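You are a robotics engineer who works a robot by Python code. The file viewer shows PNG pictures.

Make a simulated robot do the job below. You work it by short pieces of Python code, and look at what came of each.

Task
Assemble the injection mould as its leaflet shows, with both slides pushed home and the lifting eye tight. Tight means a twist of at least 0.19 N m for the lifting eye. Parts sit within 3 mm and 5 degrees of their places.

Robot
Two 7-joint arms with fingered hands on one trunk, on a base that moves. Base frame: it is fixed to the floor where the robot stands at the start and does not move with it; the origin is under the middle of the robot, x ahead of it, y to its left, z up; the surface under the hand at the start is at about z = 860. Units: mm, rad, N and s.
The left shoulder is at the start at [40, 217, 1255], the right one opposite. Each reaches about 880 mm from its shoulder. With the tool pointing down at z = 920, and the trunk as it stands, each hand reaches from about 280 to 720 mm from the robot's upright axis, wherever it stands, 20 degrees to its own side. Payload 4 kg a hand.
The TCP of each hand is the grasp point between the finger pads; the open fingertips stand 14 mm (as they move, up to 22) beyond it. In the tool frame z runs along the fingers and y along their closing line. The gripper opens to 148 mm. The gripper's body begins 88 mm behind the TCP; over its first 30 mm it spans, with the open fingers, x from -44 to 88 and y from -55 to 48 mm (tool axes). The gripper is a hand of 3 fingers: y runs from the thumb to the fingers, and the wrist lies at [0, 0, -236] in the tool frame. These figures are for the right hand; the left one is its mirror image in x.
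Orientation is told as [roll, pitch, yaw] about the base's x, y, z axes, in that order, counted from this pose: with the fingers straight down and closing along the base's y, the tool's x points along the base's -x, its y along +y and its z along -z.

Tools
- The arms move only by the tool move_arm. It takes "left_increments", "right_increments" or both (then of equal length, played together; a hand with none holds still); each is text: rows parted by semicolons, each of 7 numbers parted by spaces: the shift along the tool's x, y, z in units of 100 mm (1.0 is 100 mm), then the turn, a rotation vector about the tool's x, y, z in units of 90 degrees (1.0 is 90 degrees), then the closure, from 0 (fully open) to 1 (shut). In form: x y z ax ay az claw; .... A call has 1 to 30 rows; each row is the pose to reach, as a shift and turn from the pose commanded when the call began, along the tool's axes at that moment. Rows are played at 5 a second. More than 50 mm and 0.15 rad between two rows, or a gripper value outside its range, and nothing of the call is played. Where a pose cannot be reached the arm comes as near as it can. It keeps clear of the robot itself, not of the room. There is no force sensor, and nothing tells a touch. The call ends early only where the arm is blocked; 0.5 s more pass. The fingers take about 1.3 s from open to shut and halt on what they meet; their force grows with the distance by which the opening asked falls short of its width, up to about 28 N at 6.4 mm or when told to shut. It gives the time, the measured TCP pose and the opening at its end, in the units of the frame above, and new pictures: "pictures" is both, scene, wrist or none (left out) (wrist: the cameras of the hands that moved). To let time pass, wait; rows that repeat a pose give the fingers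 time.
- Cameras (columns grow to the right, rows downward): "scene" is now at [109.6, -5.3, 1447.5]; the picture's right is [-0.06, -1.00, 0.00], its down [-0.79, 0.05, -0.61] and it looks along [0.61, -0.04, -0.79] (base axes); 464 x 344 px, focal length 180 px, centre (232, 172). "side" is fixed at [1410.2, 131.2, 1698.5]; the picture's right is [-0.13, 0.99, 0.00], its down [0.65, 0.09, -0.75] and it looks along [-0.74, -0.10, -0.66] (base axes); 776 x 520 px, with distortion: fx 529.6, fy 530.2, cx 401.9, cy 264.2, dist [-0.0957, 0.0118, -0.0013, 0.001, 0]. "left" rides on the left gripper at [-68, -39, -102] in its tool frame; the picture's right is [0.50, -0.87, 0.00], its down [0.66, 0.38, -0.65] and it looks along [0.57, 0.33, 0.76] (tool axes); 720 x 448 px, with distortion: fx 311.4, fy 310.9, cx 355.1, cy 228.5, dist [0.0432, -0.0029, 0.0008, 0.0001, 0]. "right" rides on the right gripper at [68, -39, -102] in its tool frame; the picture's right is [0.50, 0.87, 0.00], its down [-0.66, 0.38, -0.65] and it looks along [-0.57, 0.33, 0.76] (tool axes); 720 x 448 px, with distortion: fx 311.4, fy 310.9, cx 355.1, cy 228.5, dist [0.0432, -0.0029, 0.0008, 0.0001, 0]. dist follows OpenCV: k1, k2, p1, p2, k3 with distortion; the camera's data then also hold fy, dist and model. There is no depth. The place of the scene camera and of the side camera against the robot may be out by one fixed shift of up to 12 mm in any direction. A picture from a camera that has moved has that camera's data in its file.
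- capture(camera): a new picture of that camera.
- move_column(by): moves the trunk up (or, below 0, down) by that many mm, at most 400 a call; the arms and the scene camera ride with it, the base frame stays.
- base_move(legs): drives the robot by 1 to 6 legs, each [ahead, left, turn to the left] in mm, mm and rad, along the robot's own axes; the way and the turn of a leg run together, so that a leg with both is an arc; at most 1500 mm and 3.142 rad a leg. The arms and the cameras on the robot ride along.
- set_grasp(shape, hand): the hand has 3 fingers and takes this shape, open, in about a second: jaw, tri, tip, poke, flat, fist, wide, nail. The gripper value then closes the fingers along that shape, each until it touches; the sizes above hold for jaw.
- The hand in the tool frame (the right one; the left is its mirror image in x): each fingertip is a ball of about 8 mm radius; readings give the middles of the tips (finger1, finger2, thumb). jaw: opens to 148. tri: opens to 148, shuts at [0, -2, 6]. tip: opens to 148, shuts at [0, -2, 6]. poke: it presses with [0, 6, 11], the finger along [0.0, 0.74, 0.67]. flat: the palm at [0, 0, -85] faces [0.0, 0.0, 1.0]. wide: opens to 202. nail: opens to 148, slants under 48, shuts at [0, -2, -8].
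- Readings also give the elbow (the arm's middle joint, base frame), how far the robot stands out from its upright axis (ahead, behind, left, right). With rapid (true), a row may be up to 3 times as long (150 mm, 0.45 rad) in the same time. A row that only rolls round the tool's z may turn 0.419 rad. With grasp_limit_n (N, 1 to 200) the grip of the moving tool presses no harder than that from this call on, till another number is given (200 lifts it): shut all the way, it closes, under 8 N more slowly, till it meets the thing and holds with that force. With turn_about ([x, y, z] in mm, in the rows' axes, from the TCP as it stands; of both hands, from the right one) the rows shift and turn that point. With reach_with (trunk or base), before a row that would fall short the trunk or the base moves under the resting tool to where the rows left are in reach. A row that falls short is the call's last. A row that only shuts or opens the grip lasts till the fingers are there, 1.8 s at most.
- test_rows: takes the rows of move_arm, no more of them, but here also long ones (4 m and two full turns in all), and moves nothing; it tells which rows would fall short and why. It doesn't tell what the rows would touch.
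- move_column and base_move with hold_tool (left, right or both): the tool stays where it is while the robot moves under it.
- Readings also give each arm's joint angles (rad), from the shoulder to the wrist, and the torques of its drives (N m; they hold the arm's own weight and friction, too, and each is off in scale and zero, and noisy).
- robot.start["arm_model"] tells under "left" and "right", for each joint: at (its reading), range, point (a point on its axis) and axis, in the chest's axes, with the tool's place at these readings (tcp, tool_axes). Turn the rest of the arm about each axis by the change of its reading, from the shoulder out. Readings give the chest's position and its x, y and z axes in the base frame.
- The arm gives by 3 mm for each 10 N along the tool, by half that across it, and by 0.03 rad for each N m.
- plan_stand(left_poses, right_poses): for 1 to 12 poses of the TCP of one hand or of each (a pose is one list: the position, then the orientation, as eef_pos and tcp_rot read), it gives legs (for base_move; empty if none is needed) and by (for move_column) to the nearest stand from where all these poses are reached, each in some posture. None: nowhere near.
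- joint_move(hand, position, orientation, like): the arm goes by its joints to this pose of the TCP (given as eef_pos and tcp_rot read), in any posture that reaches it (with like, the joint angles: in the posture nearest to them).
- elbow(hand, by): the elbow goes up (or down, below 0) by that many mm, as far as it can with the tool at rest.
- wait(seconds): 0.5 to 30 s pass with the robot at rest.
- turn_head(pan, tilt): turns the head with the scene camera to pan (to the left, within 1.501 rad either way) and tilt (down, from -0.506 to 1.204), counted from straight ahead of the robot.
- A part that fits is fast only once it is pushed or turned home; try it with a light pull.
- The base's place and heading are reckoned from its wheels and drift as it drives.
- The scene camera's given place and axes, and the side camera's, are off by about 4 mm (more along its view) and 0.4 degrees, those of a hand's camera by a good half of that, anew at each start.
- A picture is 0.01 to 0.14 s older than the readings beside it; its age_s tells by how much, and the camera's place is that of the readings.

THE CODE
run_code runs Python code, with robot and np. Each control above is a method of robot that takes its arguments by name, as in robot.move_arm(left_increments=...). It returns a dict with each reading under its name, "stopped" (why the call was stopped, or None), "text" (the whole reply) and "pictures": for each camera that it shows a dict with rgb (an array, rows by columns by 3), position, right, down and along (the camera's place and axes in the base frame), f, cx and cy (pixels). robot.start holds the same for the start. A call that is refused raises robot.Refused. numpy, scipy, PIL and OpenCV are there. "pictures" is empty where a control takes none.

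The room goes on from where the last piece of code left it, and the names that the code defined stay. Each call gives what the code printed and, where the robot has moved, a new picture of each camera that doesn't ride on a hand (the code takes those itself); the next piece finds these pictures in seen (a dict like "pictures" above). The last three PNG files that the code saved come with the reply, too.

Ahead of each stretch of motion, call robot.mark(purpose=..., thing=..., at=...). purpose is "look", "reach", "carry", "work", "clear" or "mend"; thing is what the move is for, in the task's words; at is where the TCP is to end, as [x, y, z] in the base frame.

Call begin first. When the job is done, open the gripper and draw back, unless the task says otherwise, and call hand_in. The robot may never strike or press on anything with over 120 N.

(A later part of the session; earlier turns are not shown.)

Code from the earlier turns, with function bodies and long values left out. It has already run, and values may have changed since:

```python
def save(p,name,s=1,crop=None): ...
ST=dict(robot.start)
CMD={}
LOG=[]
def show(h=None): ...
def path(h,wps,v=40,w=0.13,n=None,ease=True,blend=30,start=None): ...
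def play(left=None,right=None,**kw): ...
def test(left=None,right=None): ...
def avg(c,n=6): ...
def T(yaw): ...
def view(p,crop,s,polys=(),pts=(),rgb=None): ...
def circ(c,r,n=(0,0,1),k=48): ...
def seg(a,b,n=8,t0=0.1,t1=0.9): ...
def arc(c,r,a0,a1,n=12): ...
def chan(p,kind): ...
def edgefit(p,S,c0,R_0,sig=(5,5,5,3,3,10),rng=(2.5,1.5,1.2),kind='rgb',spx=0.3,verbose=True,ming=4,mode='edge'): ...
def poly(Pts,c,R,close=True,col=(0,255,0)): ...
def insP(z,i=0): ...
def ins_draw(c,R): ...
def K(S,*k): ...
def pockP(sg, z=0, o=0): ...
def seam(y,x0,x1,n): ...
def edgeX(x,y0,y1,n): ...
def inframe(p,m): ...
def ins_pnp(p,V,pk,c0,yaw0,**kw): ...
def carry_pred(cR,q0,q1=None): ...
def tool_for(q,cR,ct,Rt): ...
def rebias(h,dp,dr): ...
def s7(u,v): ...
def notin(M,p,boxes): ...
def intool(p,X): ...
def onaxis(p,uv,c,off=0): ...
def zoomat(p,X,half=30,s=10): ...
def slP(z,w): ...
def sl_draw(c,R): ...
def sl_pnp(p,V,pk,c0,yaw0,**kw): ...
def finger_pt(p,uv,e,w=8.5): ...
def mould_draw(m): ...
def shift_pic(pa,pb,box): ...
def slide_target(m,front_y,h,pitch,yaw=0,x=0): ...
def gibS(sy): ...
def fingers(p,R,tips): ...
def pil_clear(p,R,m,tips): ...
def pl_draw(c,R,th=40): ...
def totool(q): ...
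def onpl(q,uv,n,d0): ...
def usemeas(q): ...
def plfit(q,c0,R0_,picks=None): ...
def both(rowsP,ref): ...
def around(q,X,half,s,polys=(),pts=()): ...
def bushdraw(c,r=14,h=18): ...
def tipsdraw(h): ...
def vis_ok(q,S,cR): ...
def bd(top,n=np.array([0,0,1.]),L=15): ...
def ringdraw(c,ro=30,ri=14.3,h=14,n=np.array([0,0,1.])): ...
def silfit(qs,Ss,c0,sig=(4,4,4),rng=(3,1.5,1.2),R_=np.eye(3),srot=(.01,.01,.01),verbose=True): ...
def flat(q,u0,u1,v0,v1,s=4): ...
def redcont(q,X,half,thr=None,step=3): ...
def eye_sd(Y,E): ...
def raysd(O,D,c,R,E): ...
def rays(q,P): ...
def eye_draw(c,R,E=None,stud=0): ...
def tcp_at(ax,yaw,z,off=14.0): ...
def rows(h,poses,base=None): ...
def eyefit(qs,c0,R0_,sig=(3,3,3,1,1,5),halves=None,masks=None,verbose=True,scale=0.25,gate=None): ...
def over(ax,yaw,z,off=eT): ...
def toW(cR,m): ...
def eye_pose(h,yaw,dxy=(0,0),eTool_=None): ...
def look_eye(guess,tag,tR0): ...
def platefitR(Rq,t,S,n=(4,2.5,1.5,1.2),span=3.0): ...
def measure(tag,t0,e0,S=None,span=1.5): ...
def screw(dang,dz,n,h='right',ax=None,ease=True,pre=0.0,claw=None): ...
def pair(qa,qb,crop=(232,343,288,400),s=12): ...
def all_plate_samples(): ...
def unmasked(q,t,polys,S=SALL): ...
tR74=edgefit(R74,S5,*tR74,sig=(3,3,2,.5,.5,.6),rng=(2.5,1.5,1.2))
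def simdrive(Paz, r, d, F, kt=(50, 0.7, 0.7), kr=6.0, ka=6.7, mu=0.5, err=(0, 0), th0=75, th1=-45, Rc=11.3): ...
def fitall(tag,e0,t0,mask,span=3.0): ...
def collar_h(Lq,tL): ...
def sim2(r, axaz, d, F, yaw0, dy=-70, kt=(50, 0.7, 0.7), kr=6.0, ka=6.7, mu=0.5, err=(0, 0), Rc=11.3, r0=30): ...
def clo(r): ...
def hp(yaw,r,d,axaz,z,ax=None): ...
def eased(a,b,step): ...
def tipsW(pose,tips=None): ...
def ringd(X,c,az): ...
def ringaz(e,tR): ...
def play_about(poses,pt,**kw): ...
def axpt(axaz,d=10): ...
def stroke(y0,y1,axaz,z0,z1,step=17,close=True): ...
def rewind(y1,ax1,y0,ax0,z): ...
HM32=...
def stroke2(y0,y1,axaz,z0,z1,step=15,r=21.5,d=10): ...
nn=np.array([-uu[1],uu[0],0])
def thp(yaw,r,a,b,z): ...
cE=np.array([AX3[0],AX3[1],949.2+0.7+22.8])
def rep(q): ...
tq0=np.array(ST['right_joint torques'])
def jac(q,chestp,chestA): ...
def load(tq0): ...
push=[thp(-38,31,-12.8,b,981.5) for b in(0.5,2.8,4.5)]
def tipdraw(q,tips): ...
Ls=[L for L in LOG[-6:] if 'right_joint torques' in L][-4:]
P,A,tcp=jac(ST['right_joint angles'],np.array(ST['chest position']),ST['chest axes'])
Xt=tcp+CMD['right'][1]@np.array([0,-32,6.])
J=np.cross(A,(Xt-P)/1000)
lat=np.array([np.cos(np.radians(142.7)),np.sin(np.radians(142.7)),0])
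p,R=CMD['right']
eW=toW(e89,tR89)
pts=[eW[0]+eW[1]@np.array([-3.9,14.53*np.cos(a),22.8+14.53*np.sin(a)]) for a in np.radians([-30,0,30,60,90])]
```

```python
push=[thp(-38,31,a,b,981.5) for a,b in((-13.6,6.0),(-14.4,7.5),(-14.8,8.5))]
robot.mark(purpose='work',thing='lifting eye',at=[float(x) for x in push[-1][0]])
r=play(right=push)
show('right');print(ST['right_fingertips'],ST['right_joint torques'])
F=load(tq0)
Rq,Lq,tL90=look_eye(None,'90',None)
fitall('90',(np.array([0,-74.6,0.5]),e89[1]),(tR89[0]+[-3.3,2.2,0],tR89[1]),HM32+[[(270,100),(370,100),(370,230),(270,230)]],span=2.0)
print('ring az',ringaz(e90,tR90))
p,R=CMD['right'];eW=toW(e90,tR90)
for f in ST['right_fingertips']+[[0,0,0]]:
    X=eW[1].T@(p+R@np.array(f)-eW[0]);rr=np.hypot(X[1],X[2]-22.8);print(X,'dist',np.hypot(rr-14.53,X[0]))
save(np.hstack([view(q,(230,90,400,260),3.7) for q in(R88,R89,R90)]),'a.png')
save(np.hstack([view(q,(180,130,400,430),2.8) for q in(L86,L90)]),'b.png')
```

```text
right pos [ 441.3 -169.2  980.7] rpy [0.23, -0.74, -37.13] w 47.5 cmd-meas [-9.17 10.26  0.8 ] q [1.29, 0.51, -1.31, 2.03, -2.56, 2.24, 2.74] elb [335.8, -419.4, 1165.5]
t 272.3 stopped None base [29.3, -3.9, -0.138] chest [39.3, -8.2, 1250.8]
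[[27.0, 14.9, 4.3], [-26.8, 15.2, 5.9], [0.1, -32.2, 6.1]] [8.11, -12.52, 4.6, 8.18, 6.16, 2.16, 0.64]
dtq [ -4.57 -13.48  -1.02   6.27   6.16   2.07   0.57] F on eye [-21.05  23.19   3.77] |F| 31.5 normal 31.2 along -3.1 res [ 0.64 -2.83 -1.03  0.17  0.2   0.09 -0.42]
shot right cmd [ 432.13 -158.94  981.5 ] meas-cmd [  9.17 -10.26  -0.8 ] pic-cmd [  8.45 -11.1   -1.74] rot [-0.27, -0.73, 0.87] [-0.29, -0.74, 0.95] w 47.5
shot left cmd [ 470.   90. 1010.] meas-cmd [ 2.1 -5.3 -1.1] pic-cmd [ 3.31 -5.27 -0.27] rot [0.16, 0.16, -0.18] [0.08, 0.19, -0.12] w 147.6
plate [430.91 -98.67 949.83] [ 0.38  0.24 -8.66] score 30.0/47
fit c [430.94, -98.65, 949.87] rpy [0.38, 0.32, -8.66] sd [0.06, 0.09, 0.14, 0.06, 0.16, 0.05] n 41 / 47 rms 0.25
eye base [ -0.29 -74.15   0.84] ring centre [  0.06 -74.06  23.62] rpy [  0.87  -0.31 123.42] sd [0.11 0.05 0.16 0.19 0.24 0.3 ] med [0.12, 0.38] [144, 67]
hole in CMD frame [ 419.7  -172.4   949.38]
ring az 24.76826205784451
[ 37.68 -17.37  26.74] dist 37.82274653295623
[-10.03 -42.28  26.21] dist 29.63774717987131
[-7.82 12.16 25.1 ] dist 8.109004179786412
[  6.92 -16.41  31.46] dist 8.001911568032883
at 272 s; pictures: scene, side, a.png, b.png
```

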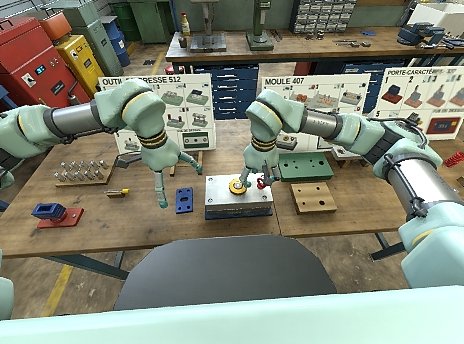

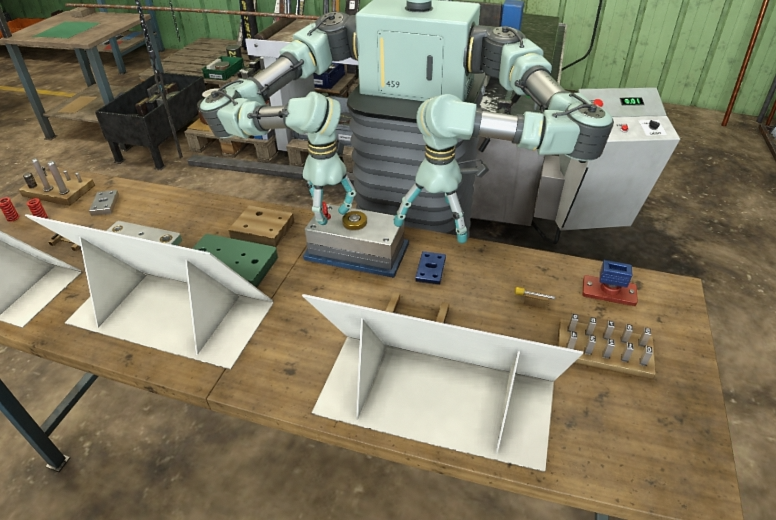

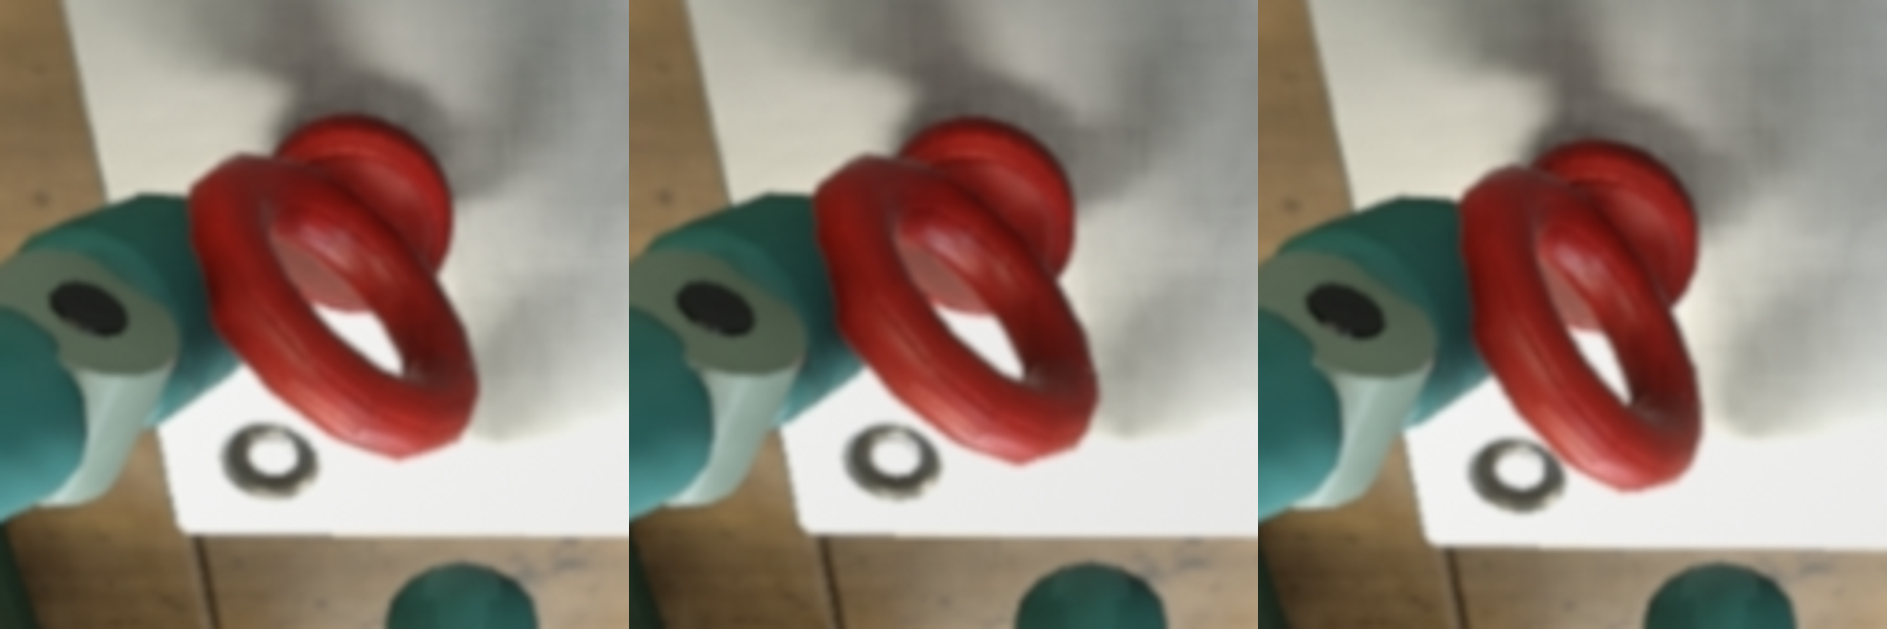

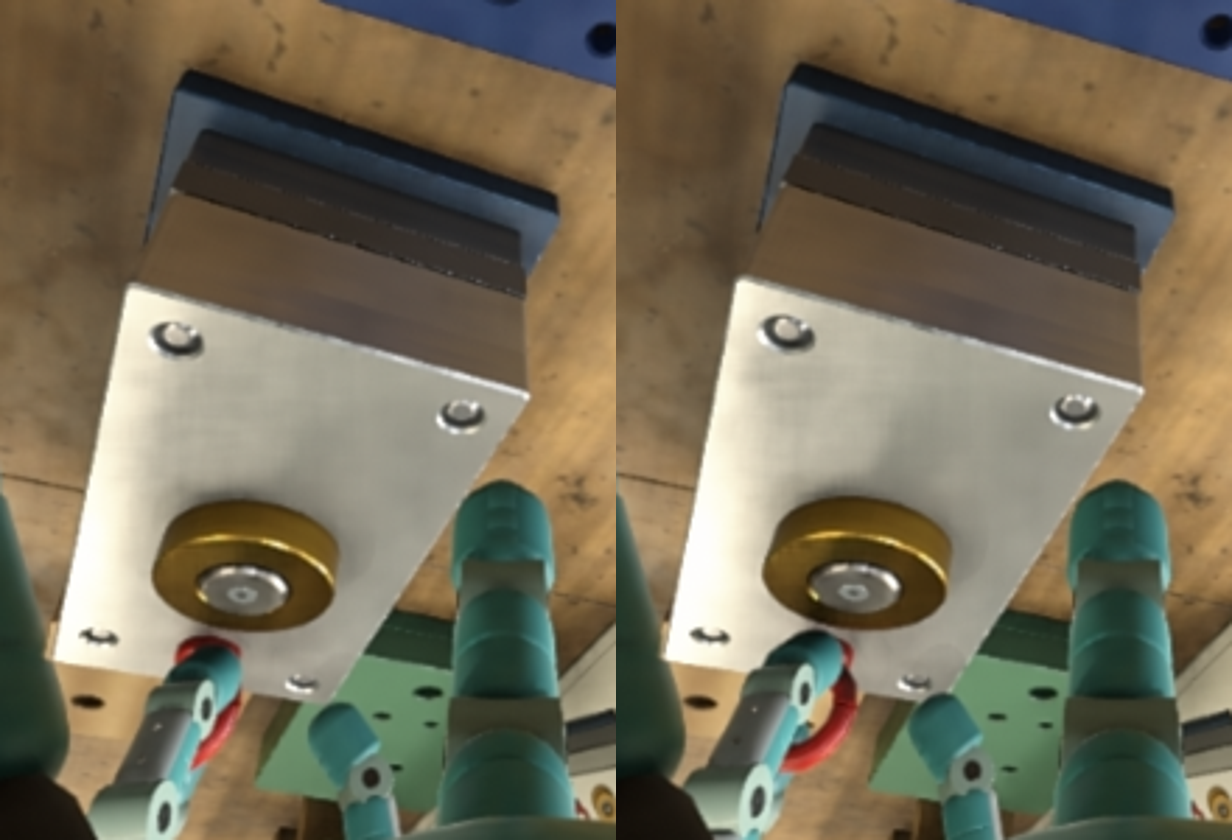

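```python
un=[thp(-38,31,a,b,z) for a,b,z in((-14.2,4,981.5),(-13.4,-3,981.5),(-12.8,-10,981.5),(-12.8,-13.5,984))]
p1=un[-1][0];pe=np.array([445.,-235.,1085.])
out=path('right',[(p1+[0,0,40],None,clo(40)),(pe,T(-25),0.0)],v=22,blend=20,start=un[-1])
ps=un+out
for q in ps[:9]:
    X=tipsW(q);print(q[0],ringd(X,cE,24.8),'low %.1f'%(X[:,2].min()-8.5))
r=test(right=ps)
robot.mark(purpose='clear',thing='lifting eye',at=[float(x) for x in pe])
r=play(right=ps)
show();print(ST['right_joint torques'])
Rq,Lq,tL91=look_eye(None,'91',None)
save(Rq['rgb'],'a.png');save(view(Lq,(160,120,420,430),3),'b.png')
sd=avg('side',6);save(view(sd,(270,170,450,300),6),'c.png')
```

```text
[ 435.29 -162.2   981.5 ] [ 34.27  12.63 -10.77] low 967.0
[ 440.1  -167.35  981.5 ] [27.64 16.04 -5.99] low 967.0
[ 444.74 -172.62  981.5 ] [21.12 20.47  1.02] low 967.0
[ 446.83 -175.44  984.  ] [17.92 22.99  4.27] low 969.5
[ 446.83 -175.44  991.07] [20.14 25.73  4.78] low 976.6
[ 446.82 -175.48 1006.21] [27.38 34.08 12.59] low 991.7
[ 446.69 -179.83 1024.64] [37.77 48.6  31.62] low 1010.1
[ 446.34 -191.25 1040.19] [47.54 67.57 57.54] low 1025.7
[ 445.91 -205.36 1054.65] [57.61 86.89 85.24] low 1040.1
every row is in reach
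right fingertips at the last pose, as now bent (base frame): [[428.0, -211.0, 1080.0], [478.0, -233.0, 1079.0], [433.0, -265.0, 1079.0]]
left pos [ 471.1   87.8 1009.7] rpy [0.11, -0.11, 134.93] w 147.6 cmd-meas [-1.1  2.2  0.3] q [1.46, 0.67, -1.44, 2.07, -2.31, 2.05, 1.63] elb [425.0, 363.4, 1222.0]
right pos [ 445.4 -236.8 1085.3] rpy [0.17, 0.17, -25.1] w 142.6 cmd-meas [-0.4  1.8 -0.3] q [1.52, 0.68, -1.26, 1.99, -2.35, 2.33, 2.33] elb [311.7, -471.3, 1248.0]
t 275.2 stopped None base [29.2, -3.9, -0.136] chest [34.4, -4.8, 1251.1]
[12.31, 1.65, 4.88, 0.87, -0.09, -0.15, 0.03]
shot right cmd [ 445. -235. 1085.] meas-cmd [ 0.4 -1.8  0.3] pic-cmd [-0.29 -3.39 -0.43] rot [0.23, 0.08, -0.1] [0.19, 0.18, -0.17] w 142.6
shot left cmd [ 470.   90. 1010.] meas-cmd [ 1.1 -2.2 -0.3] pic-cmd [ 2.43 -2.04 -0.22] rot [0.0, 0.16, -0.07] [-0.03, 0.16, -0.07] w 147.6
at 275 s; pictures: scene, side, a.png, b.png, c.png
```

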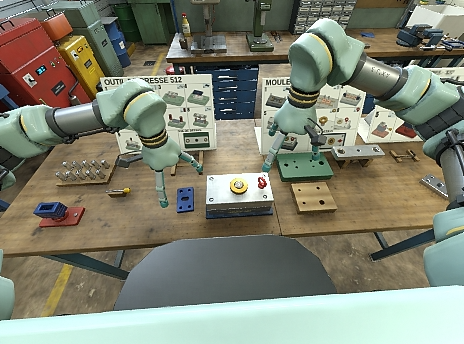

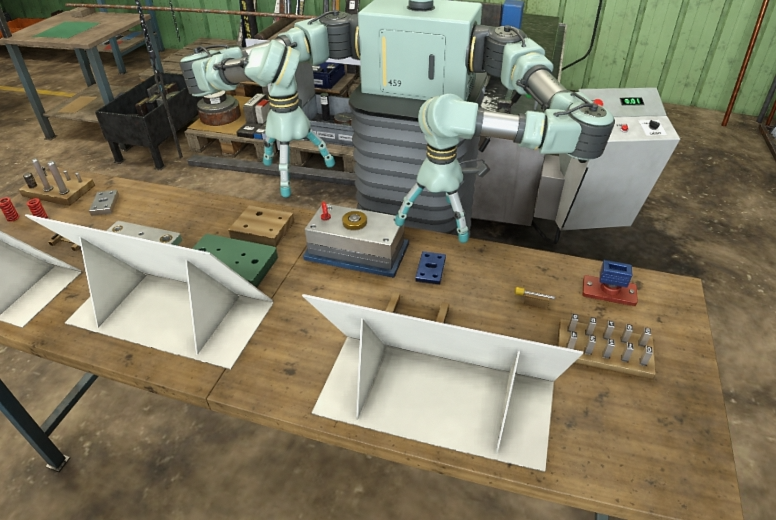

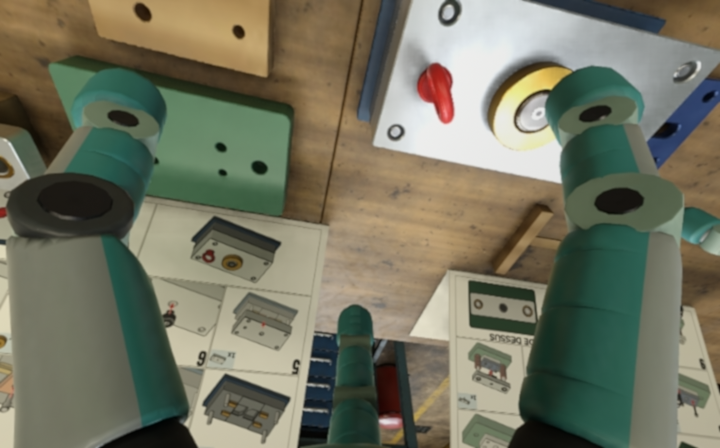

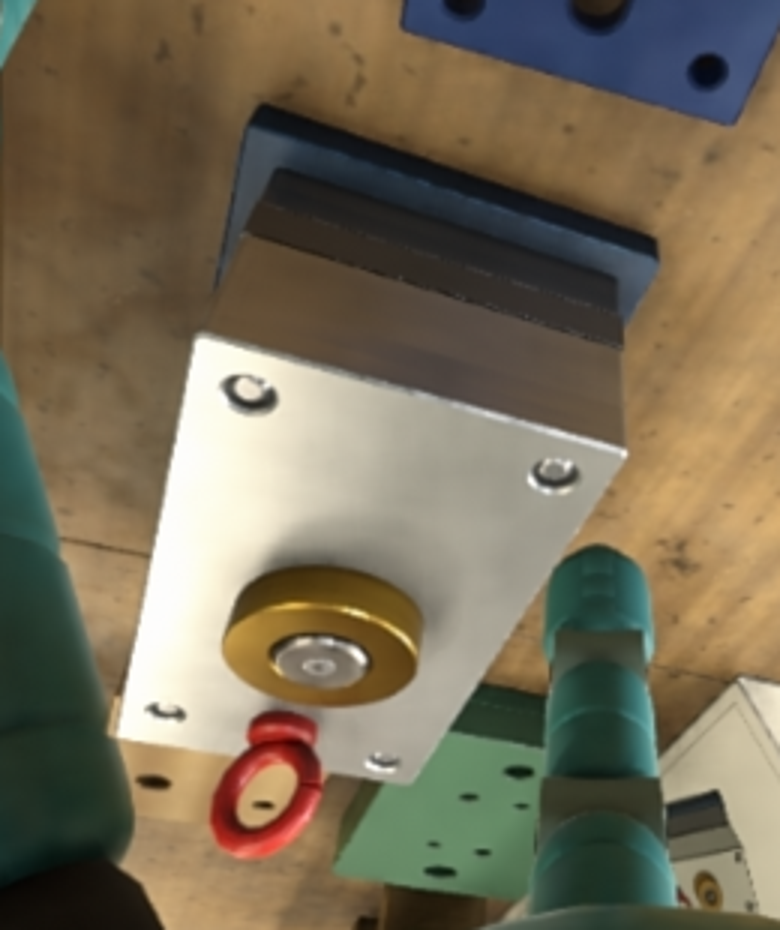

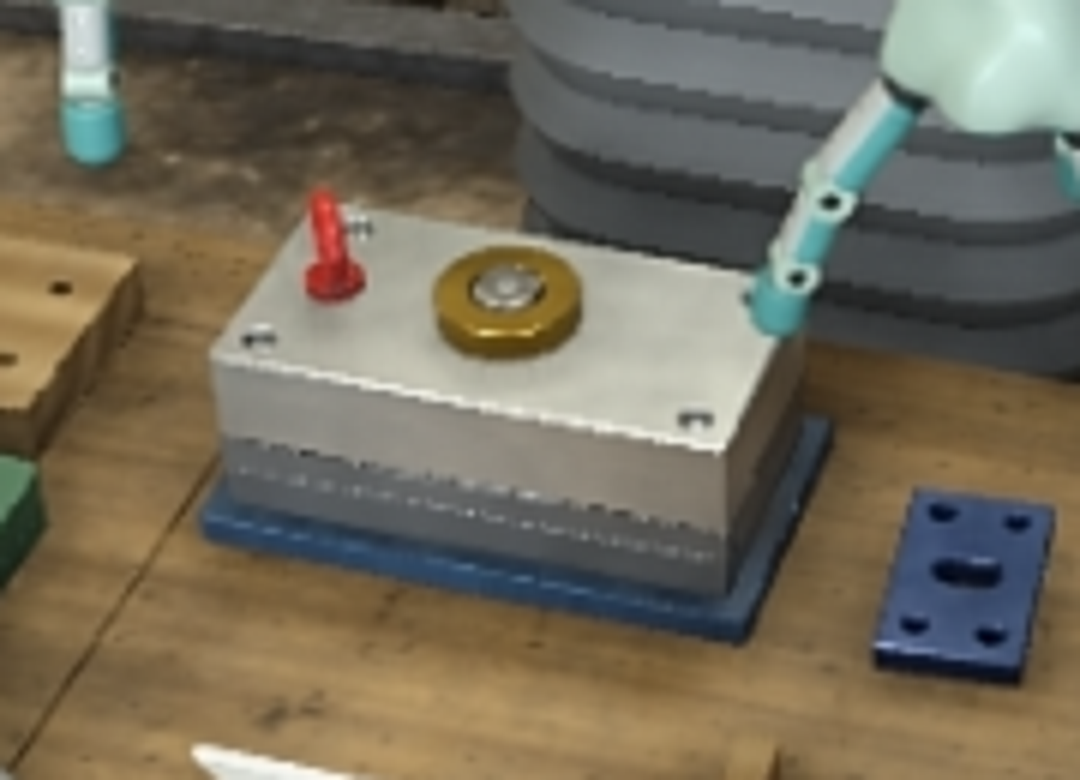

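```python
HMo=[[(540,448),(545,70),(650,60),(720,200),(720,448)],[(410,55),(465,55),(465,130),(410,130)]]
t0=(np.array([439.7,-107.3,949.3]),tR74[1])
S=unmasked(R91,t0,HMo);tR91=platefitR(R91,t0,S,span=2.0)
QL=inframe(L91,tL91);QR=inframe(R91,tR91)
e=eyefit([QR,QL],np.array([0,-74.6,0.4]),e90[1],sig=(3,3,3,3,3,8),gate=3,verbose=False);e91=eyefit([QR,QL],*e,sig=(3,3,3,3,3,5),gate=1.2)
print('ring az',ringaz(e91,tR91),collar_h(L91,tL91))
s0=robot.start['pictures'];print(s0.keys())
sd=avg('side',6)
save(np.vstack([view(s0['side'],(0,150,776,420),1.8),view(sd,(0,150,776,420),1.8)]),'a.png')
sc=avg('scene',8)
save(view(sc,(250,65,375,160),11),'b.png')
save(np.rot90(view(R91,(130,190,340,448),4),2).copy(),'c.png')
```

```text
plate [ 440.69 -107.46  947.85] [-0.52 -0.76 -7.92] score 51.3/83
eye base [ -0.03 -73.6    0.91] ring centre [ -0.11 -74.07  23.69] rpy [ -0.85  -0.87 125.05] sd [0.06 0.06 0.08 0.23 0.29 0.37] med [0.24, 0.29] [139, 174]
ring az 27.125603841192884 [0.4 0.6 1.3 1.3 1.  1. ]
dict_keys(['scene', 'right', 'left', 'side'])
at 275 s; pictures: a.png, b.png, c.png
```

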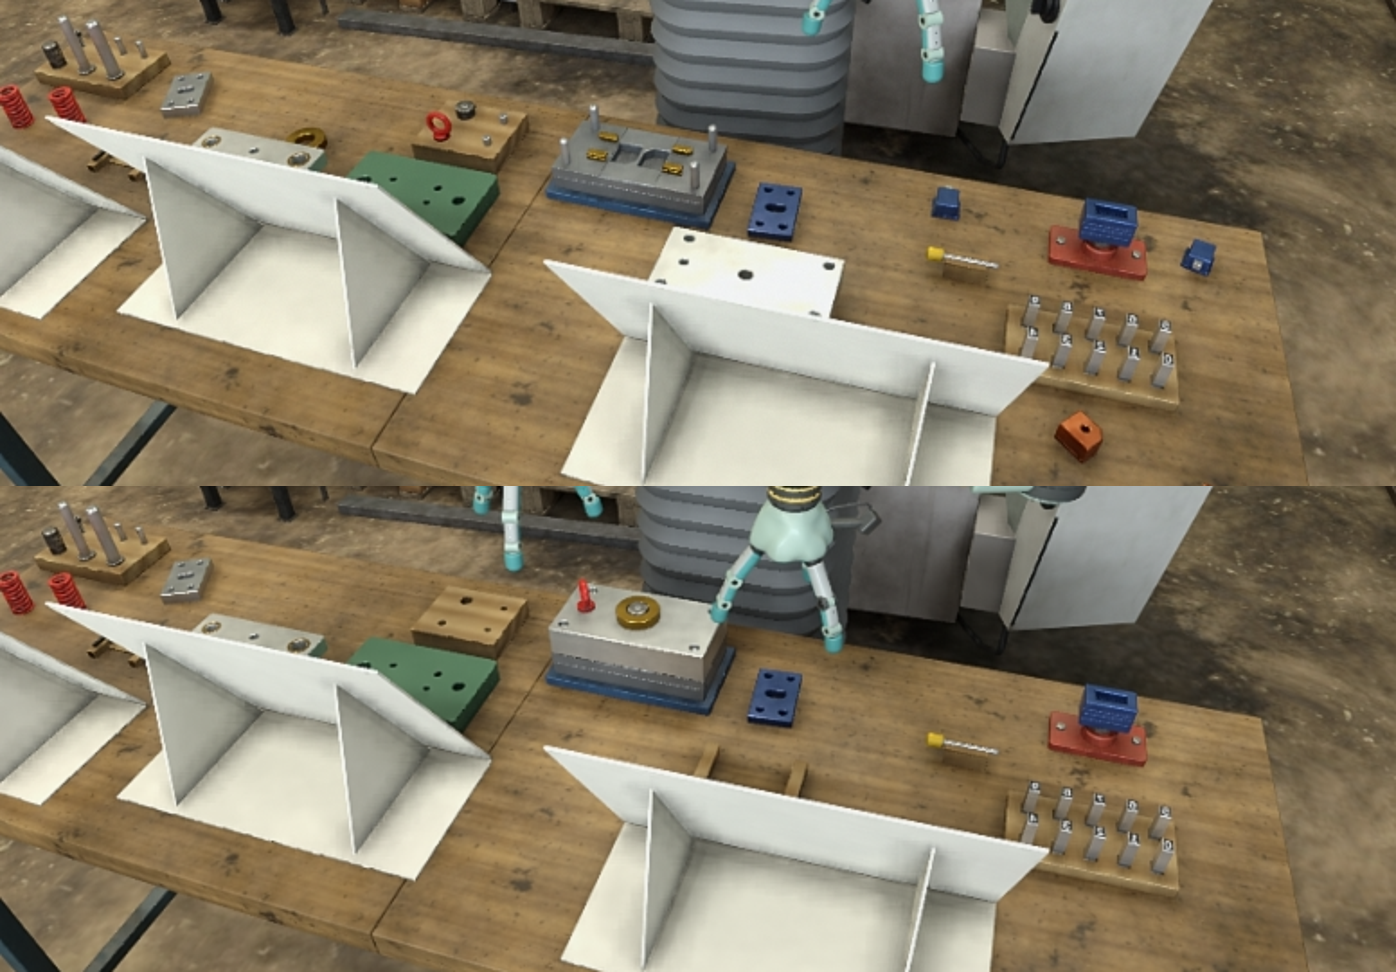

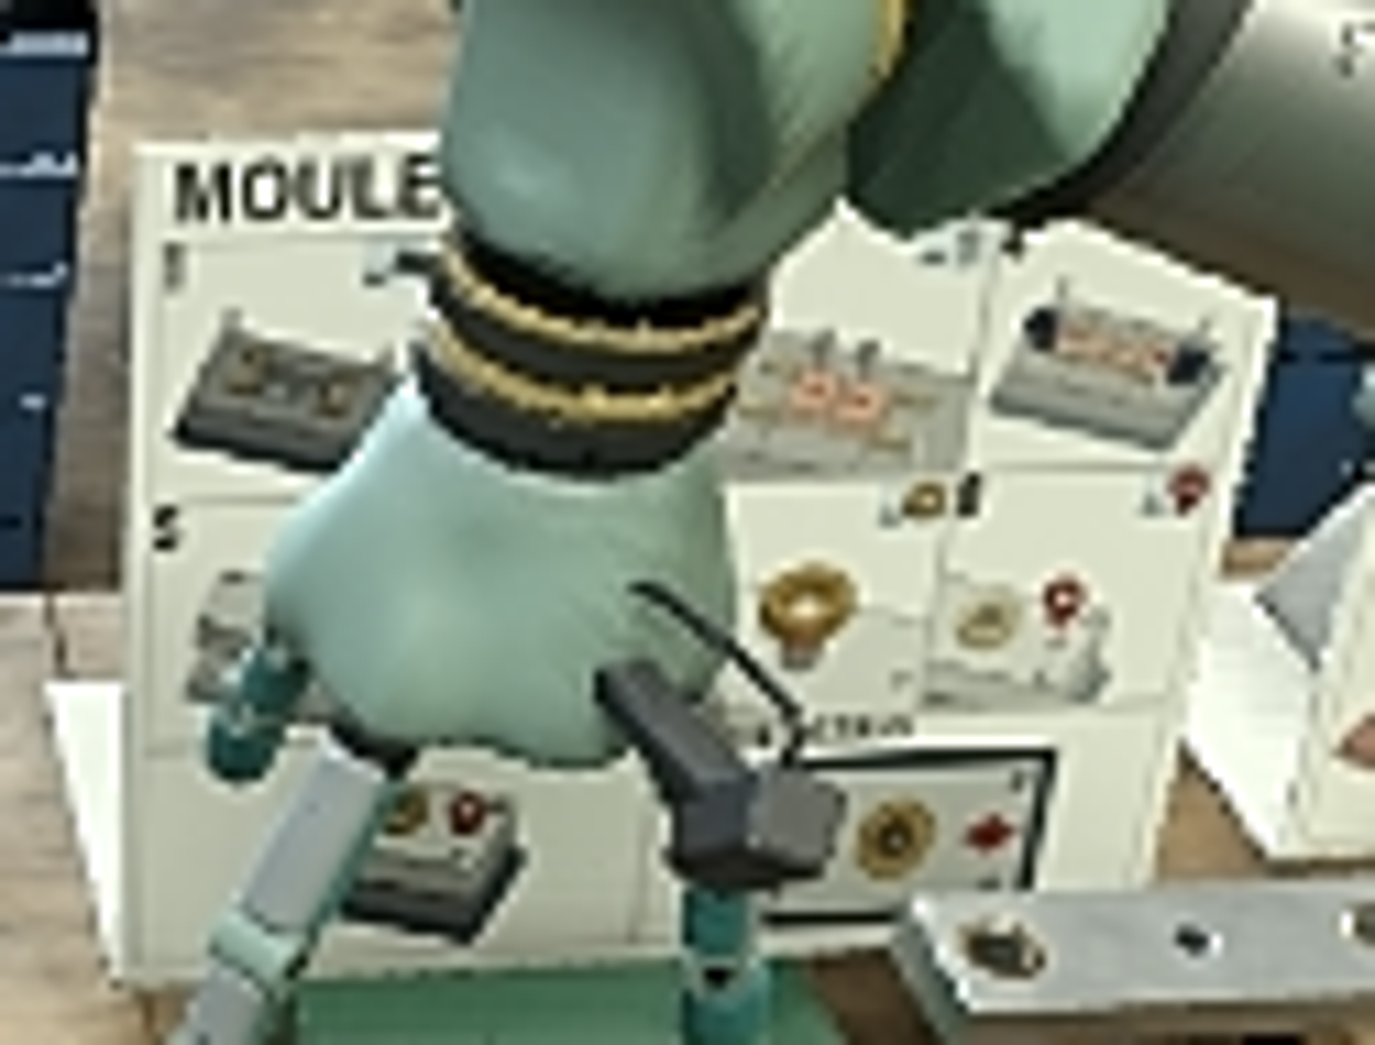

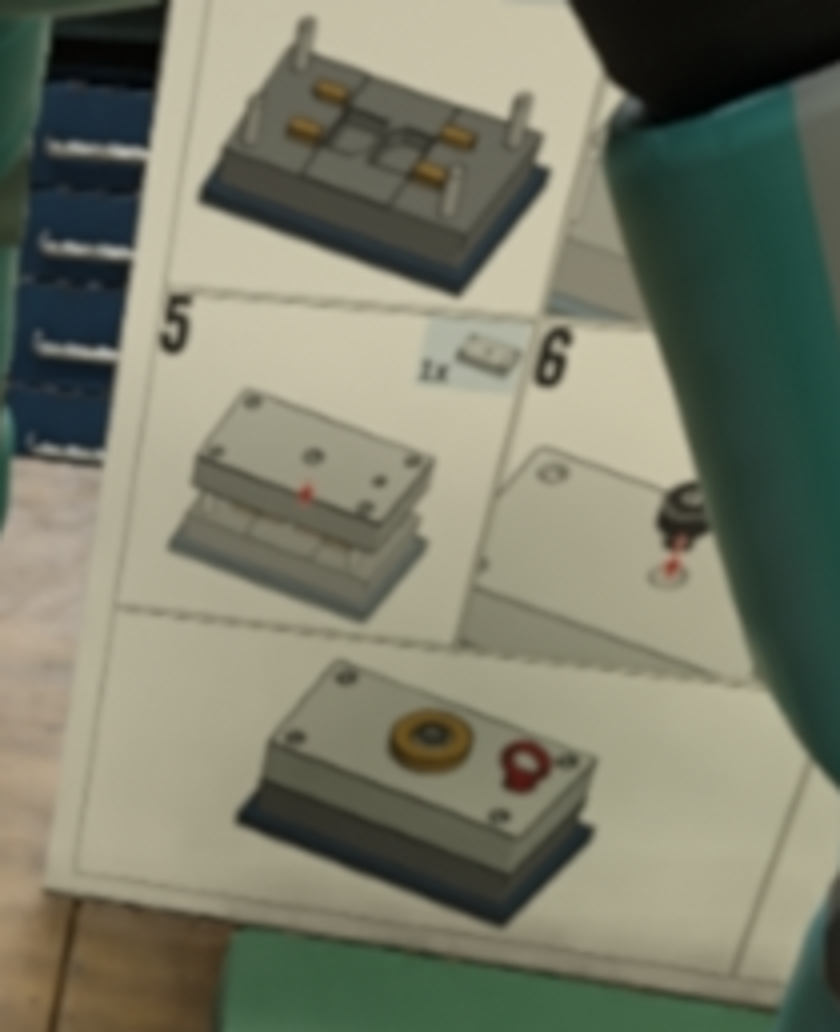

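```python
pe=np.array([455.,160.,1085.])
ps=path('left',[(pe,None,0.0)],v=25)
robot.mark(purpose='clear',thing='injection mould',at=[float(x) for x in pe])
r=play(left=ps)
show()
sd=avg('side',6);save(view(sd,(230,110,500,300),4),'a.png')
```

```text
left pos [ 457.5  158.5 1082. ] rpy [0.11, -0.06, 134.82] w 147.6 cmd-meas [-2.5  1.5  3. ] q [1.62, 0.87, -1.39, 2.16, -2.17, 2.15, 1.48] elb [390.3, 424.9, 1270.7]
right pos [ 445.2 -236.2 1084.5] rpy [0.17, 0.17, -25.1] w 147.5 cmd-meas [-0.2  1.2  0.5] q [1.52, 0.68, -1.26, 1.99, -2.35, 2.33, 2.33] elb [311.7, -471.3, 1248.0]
t 277.1 stopped None base [29.2, -3.9, -0.138] chest [34.1, -4.3, 1251.1]
at 277 s; pictures: scene, side, a.png
```

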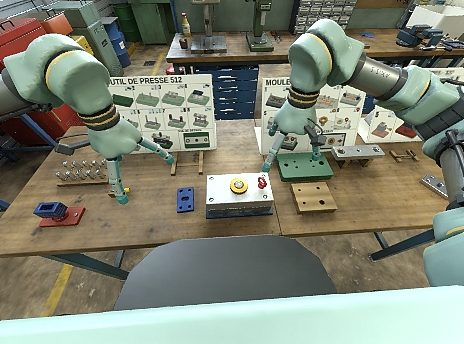

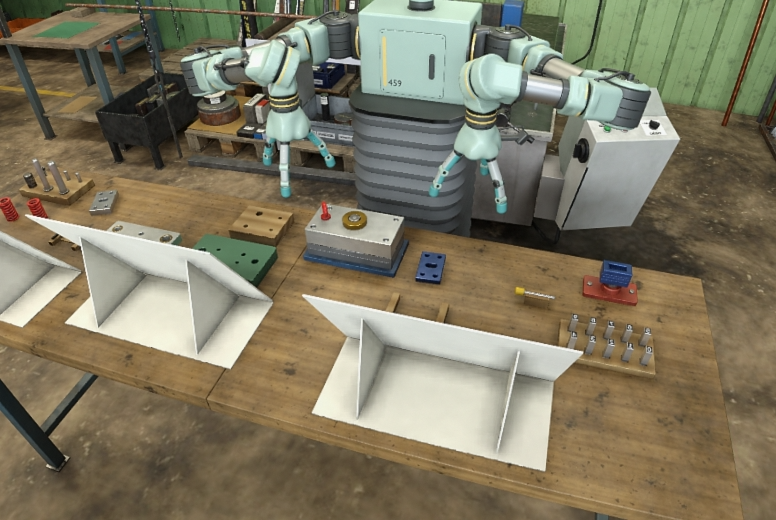

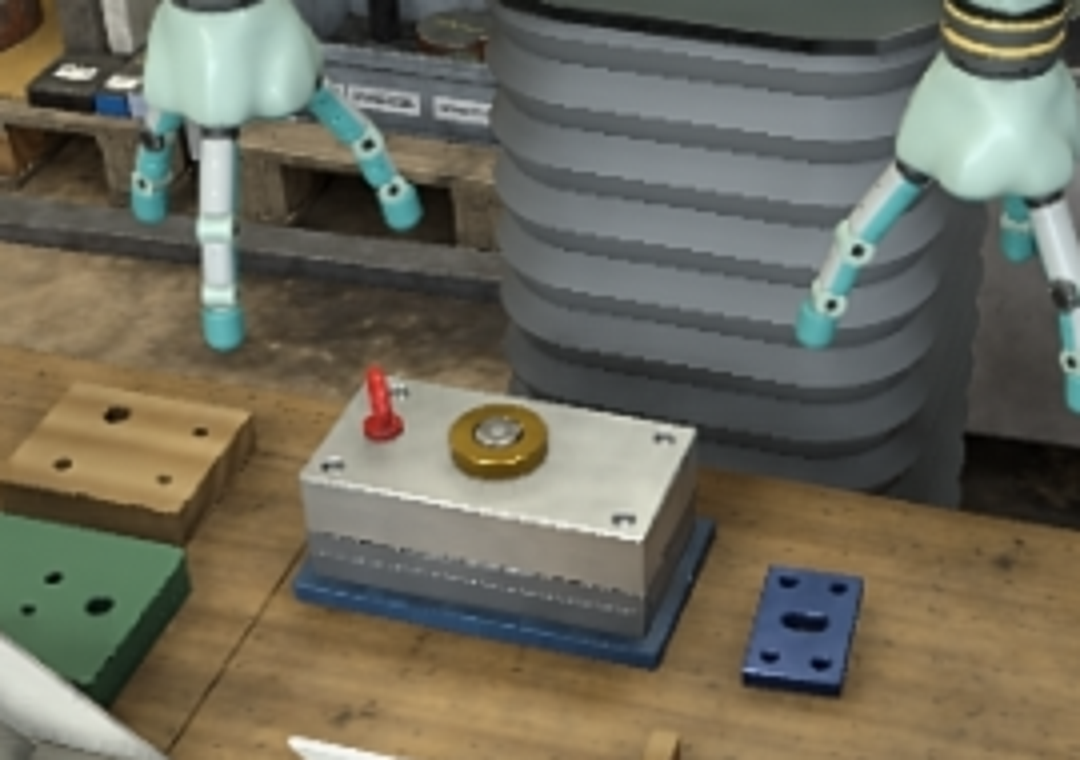

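Request:
hand_in()

```text
Handed in.
```

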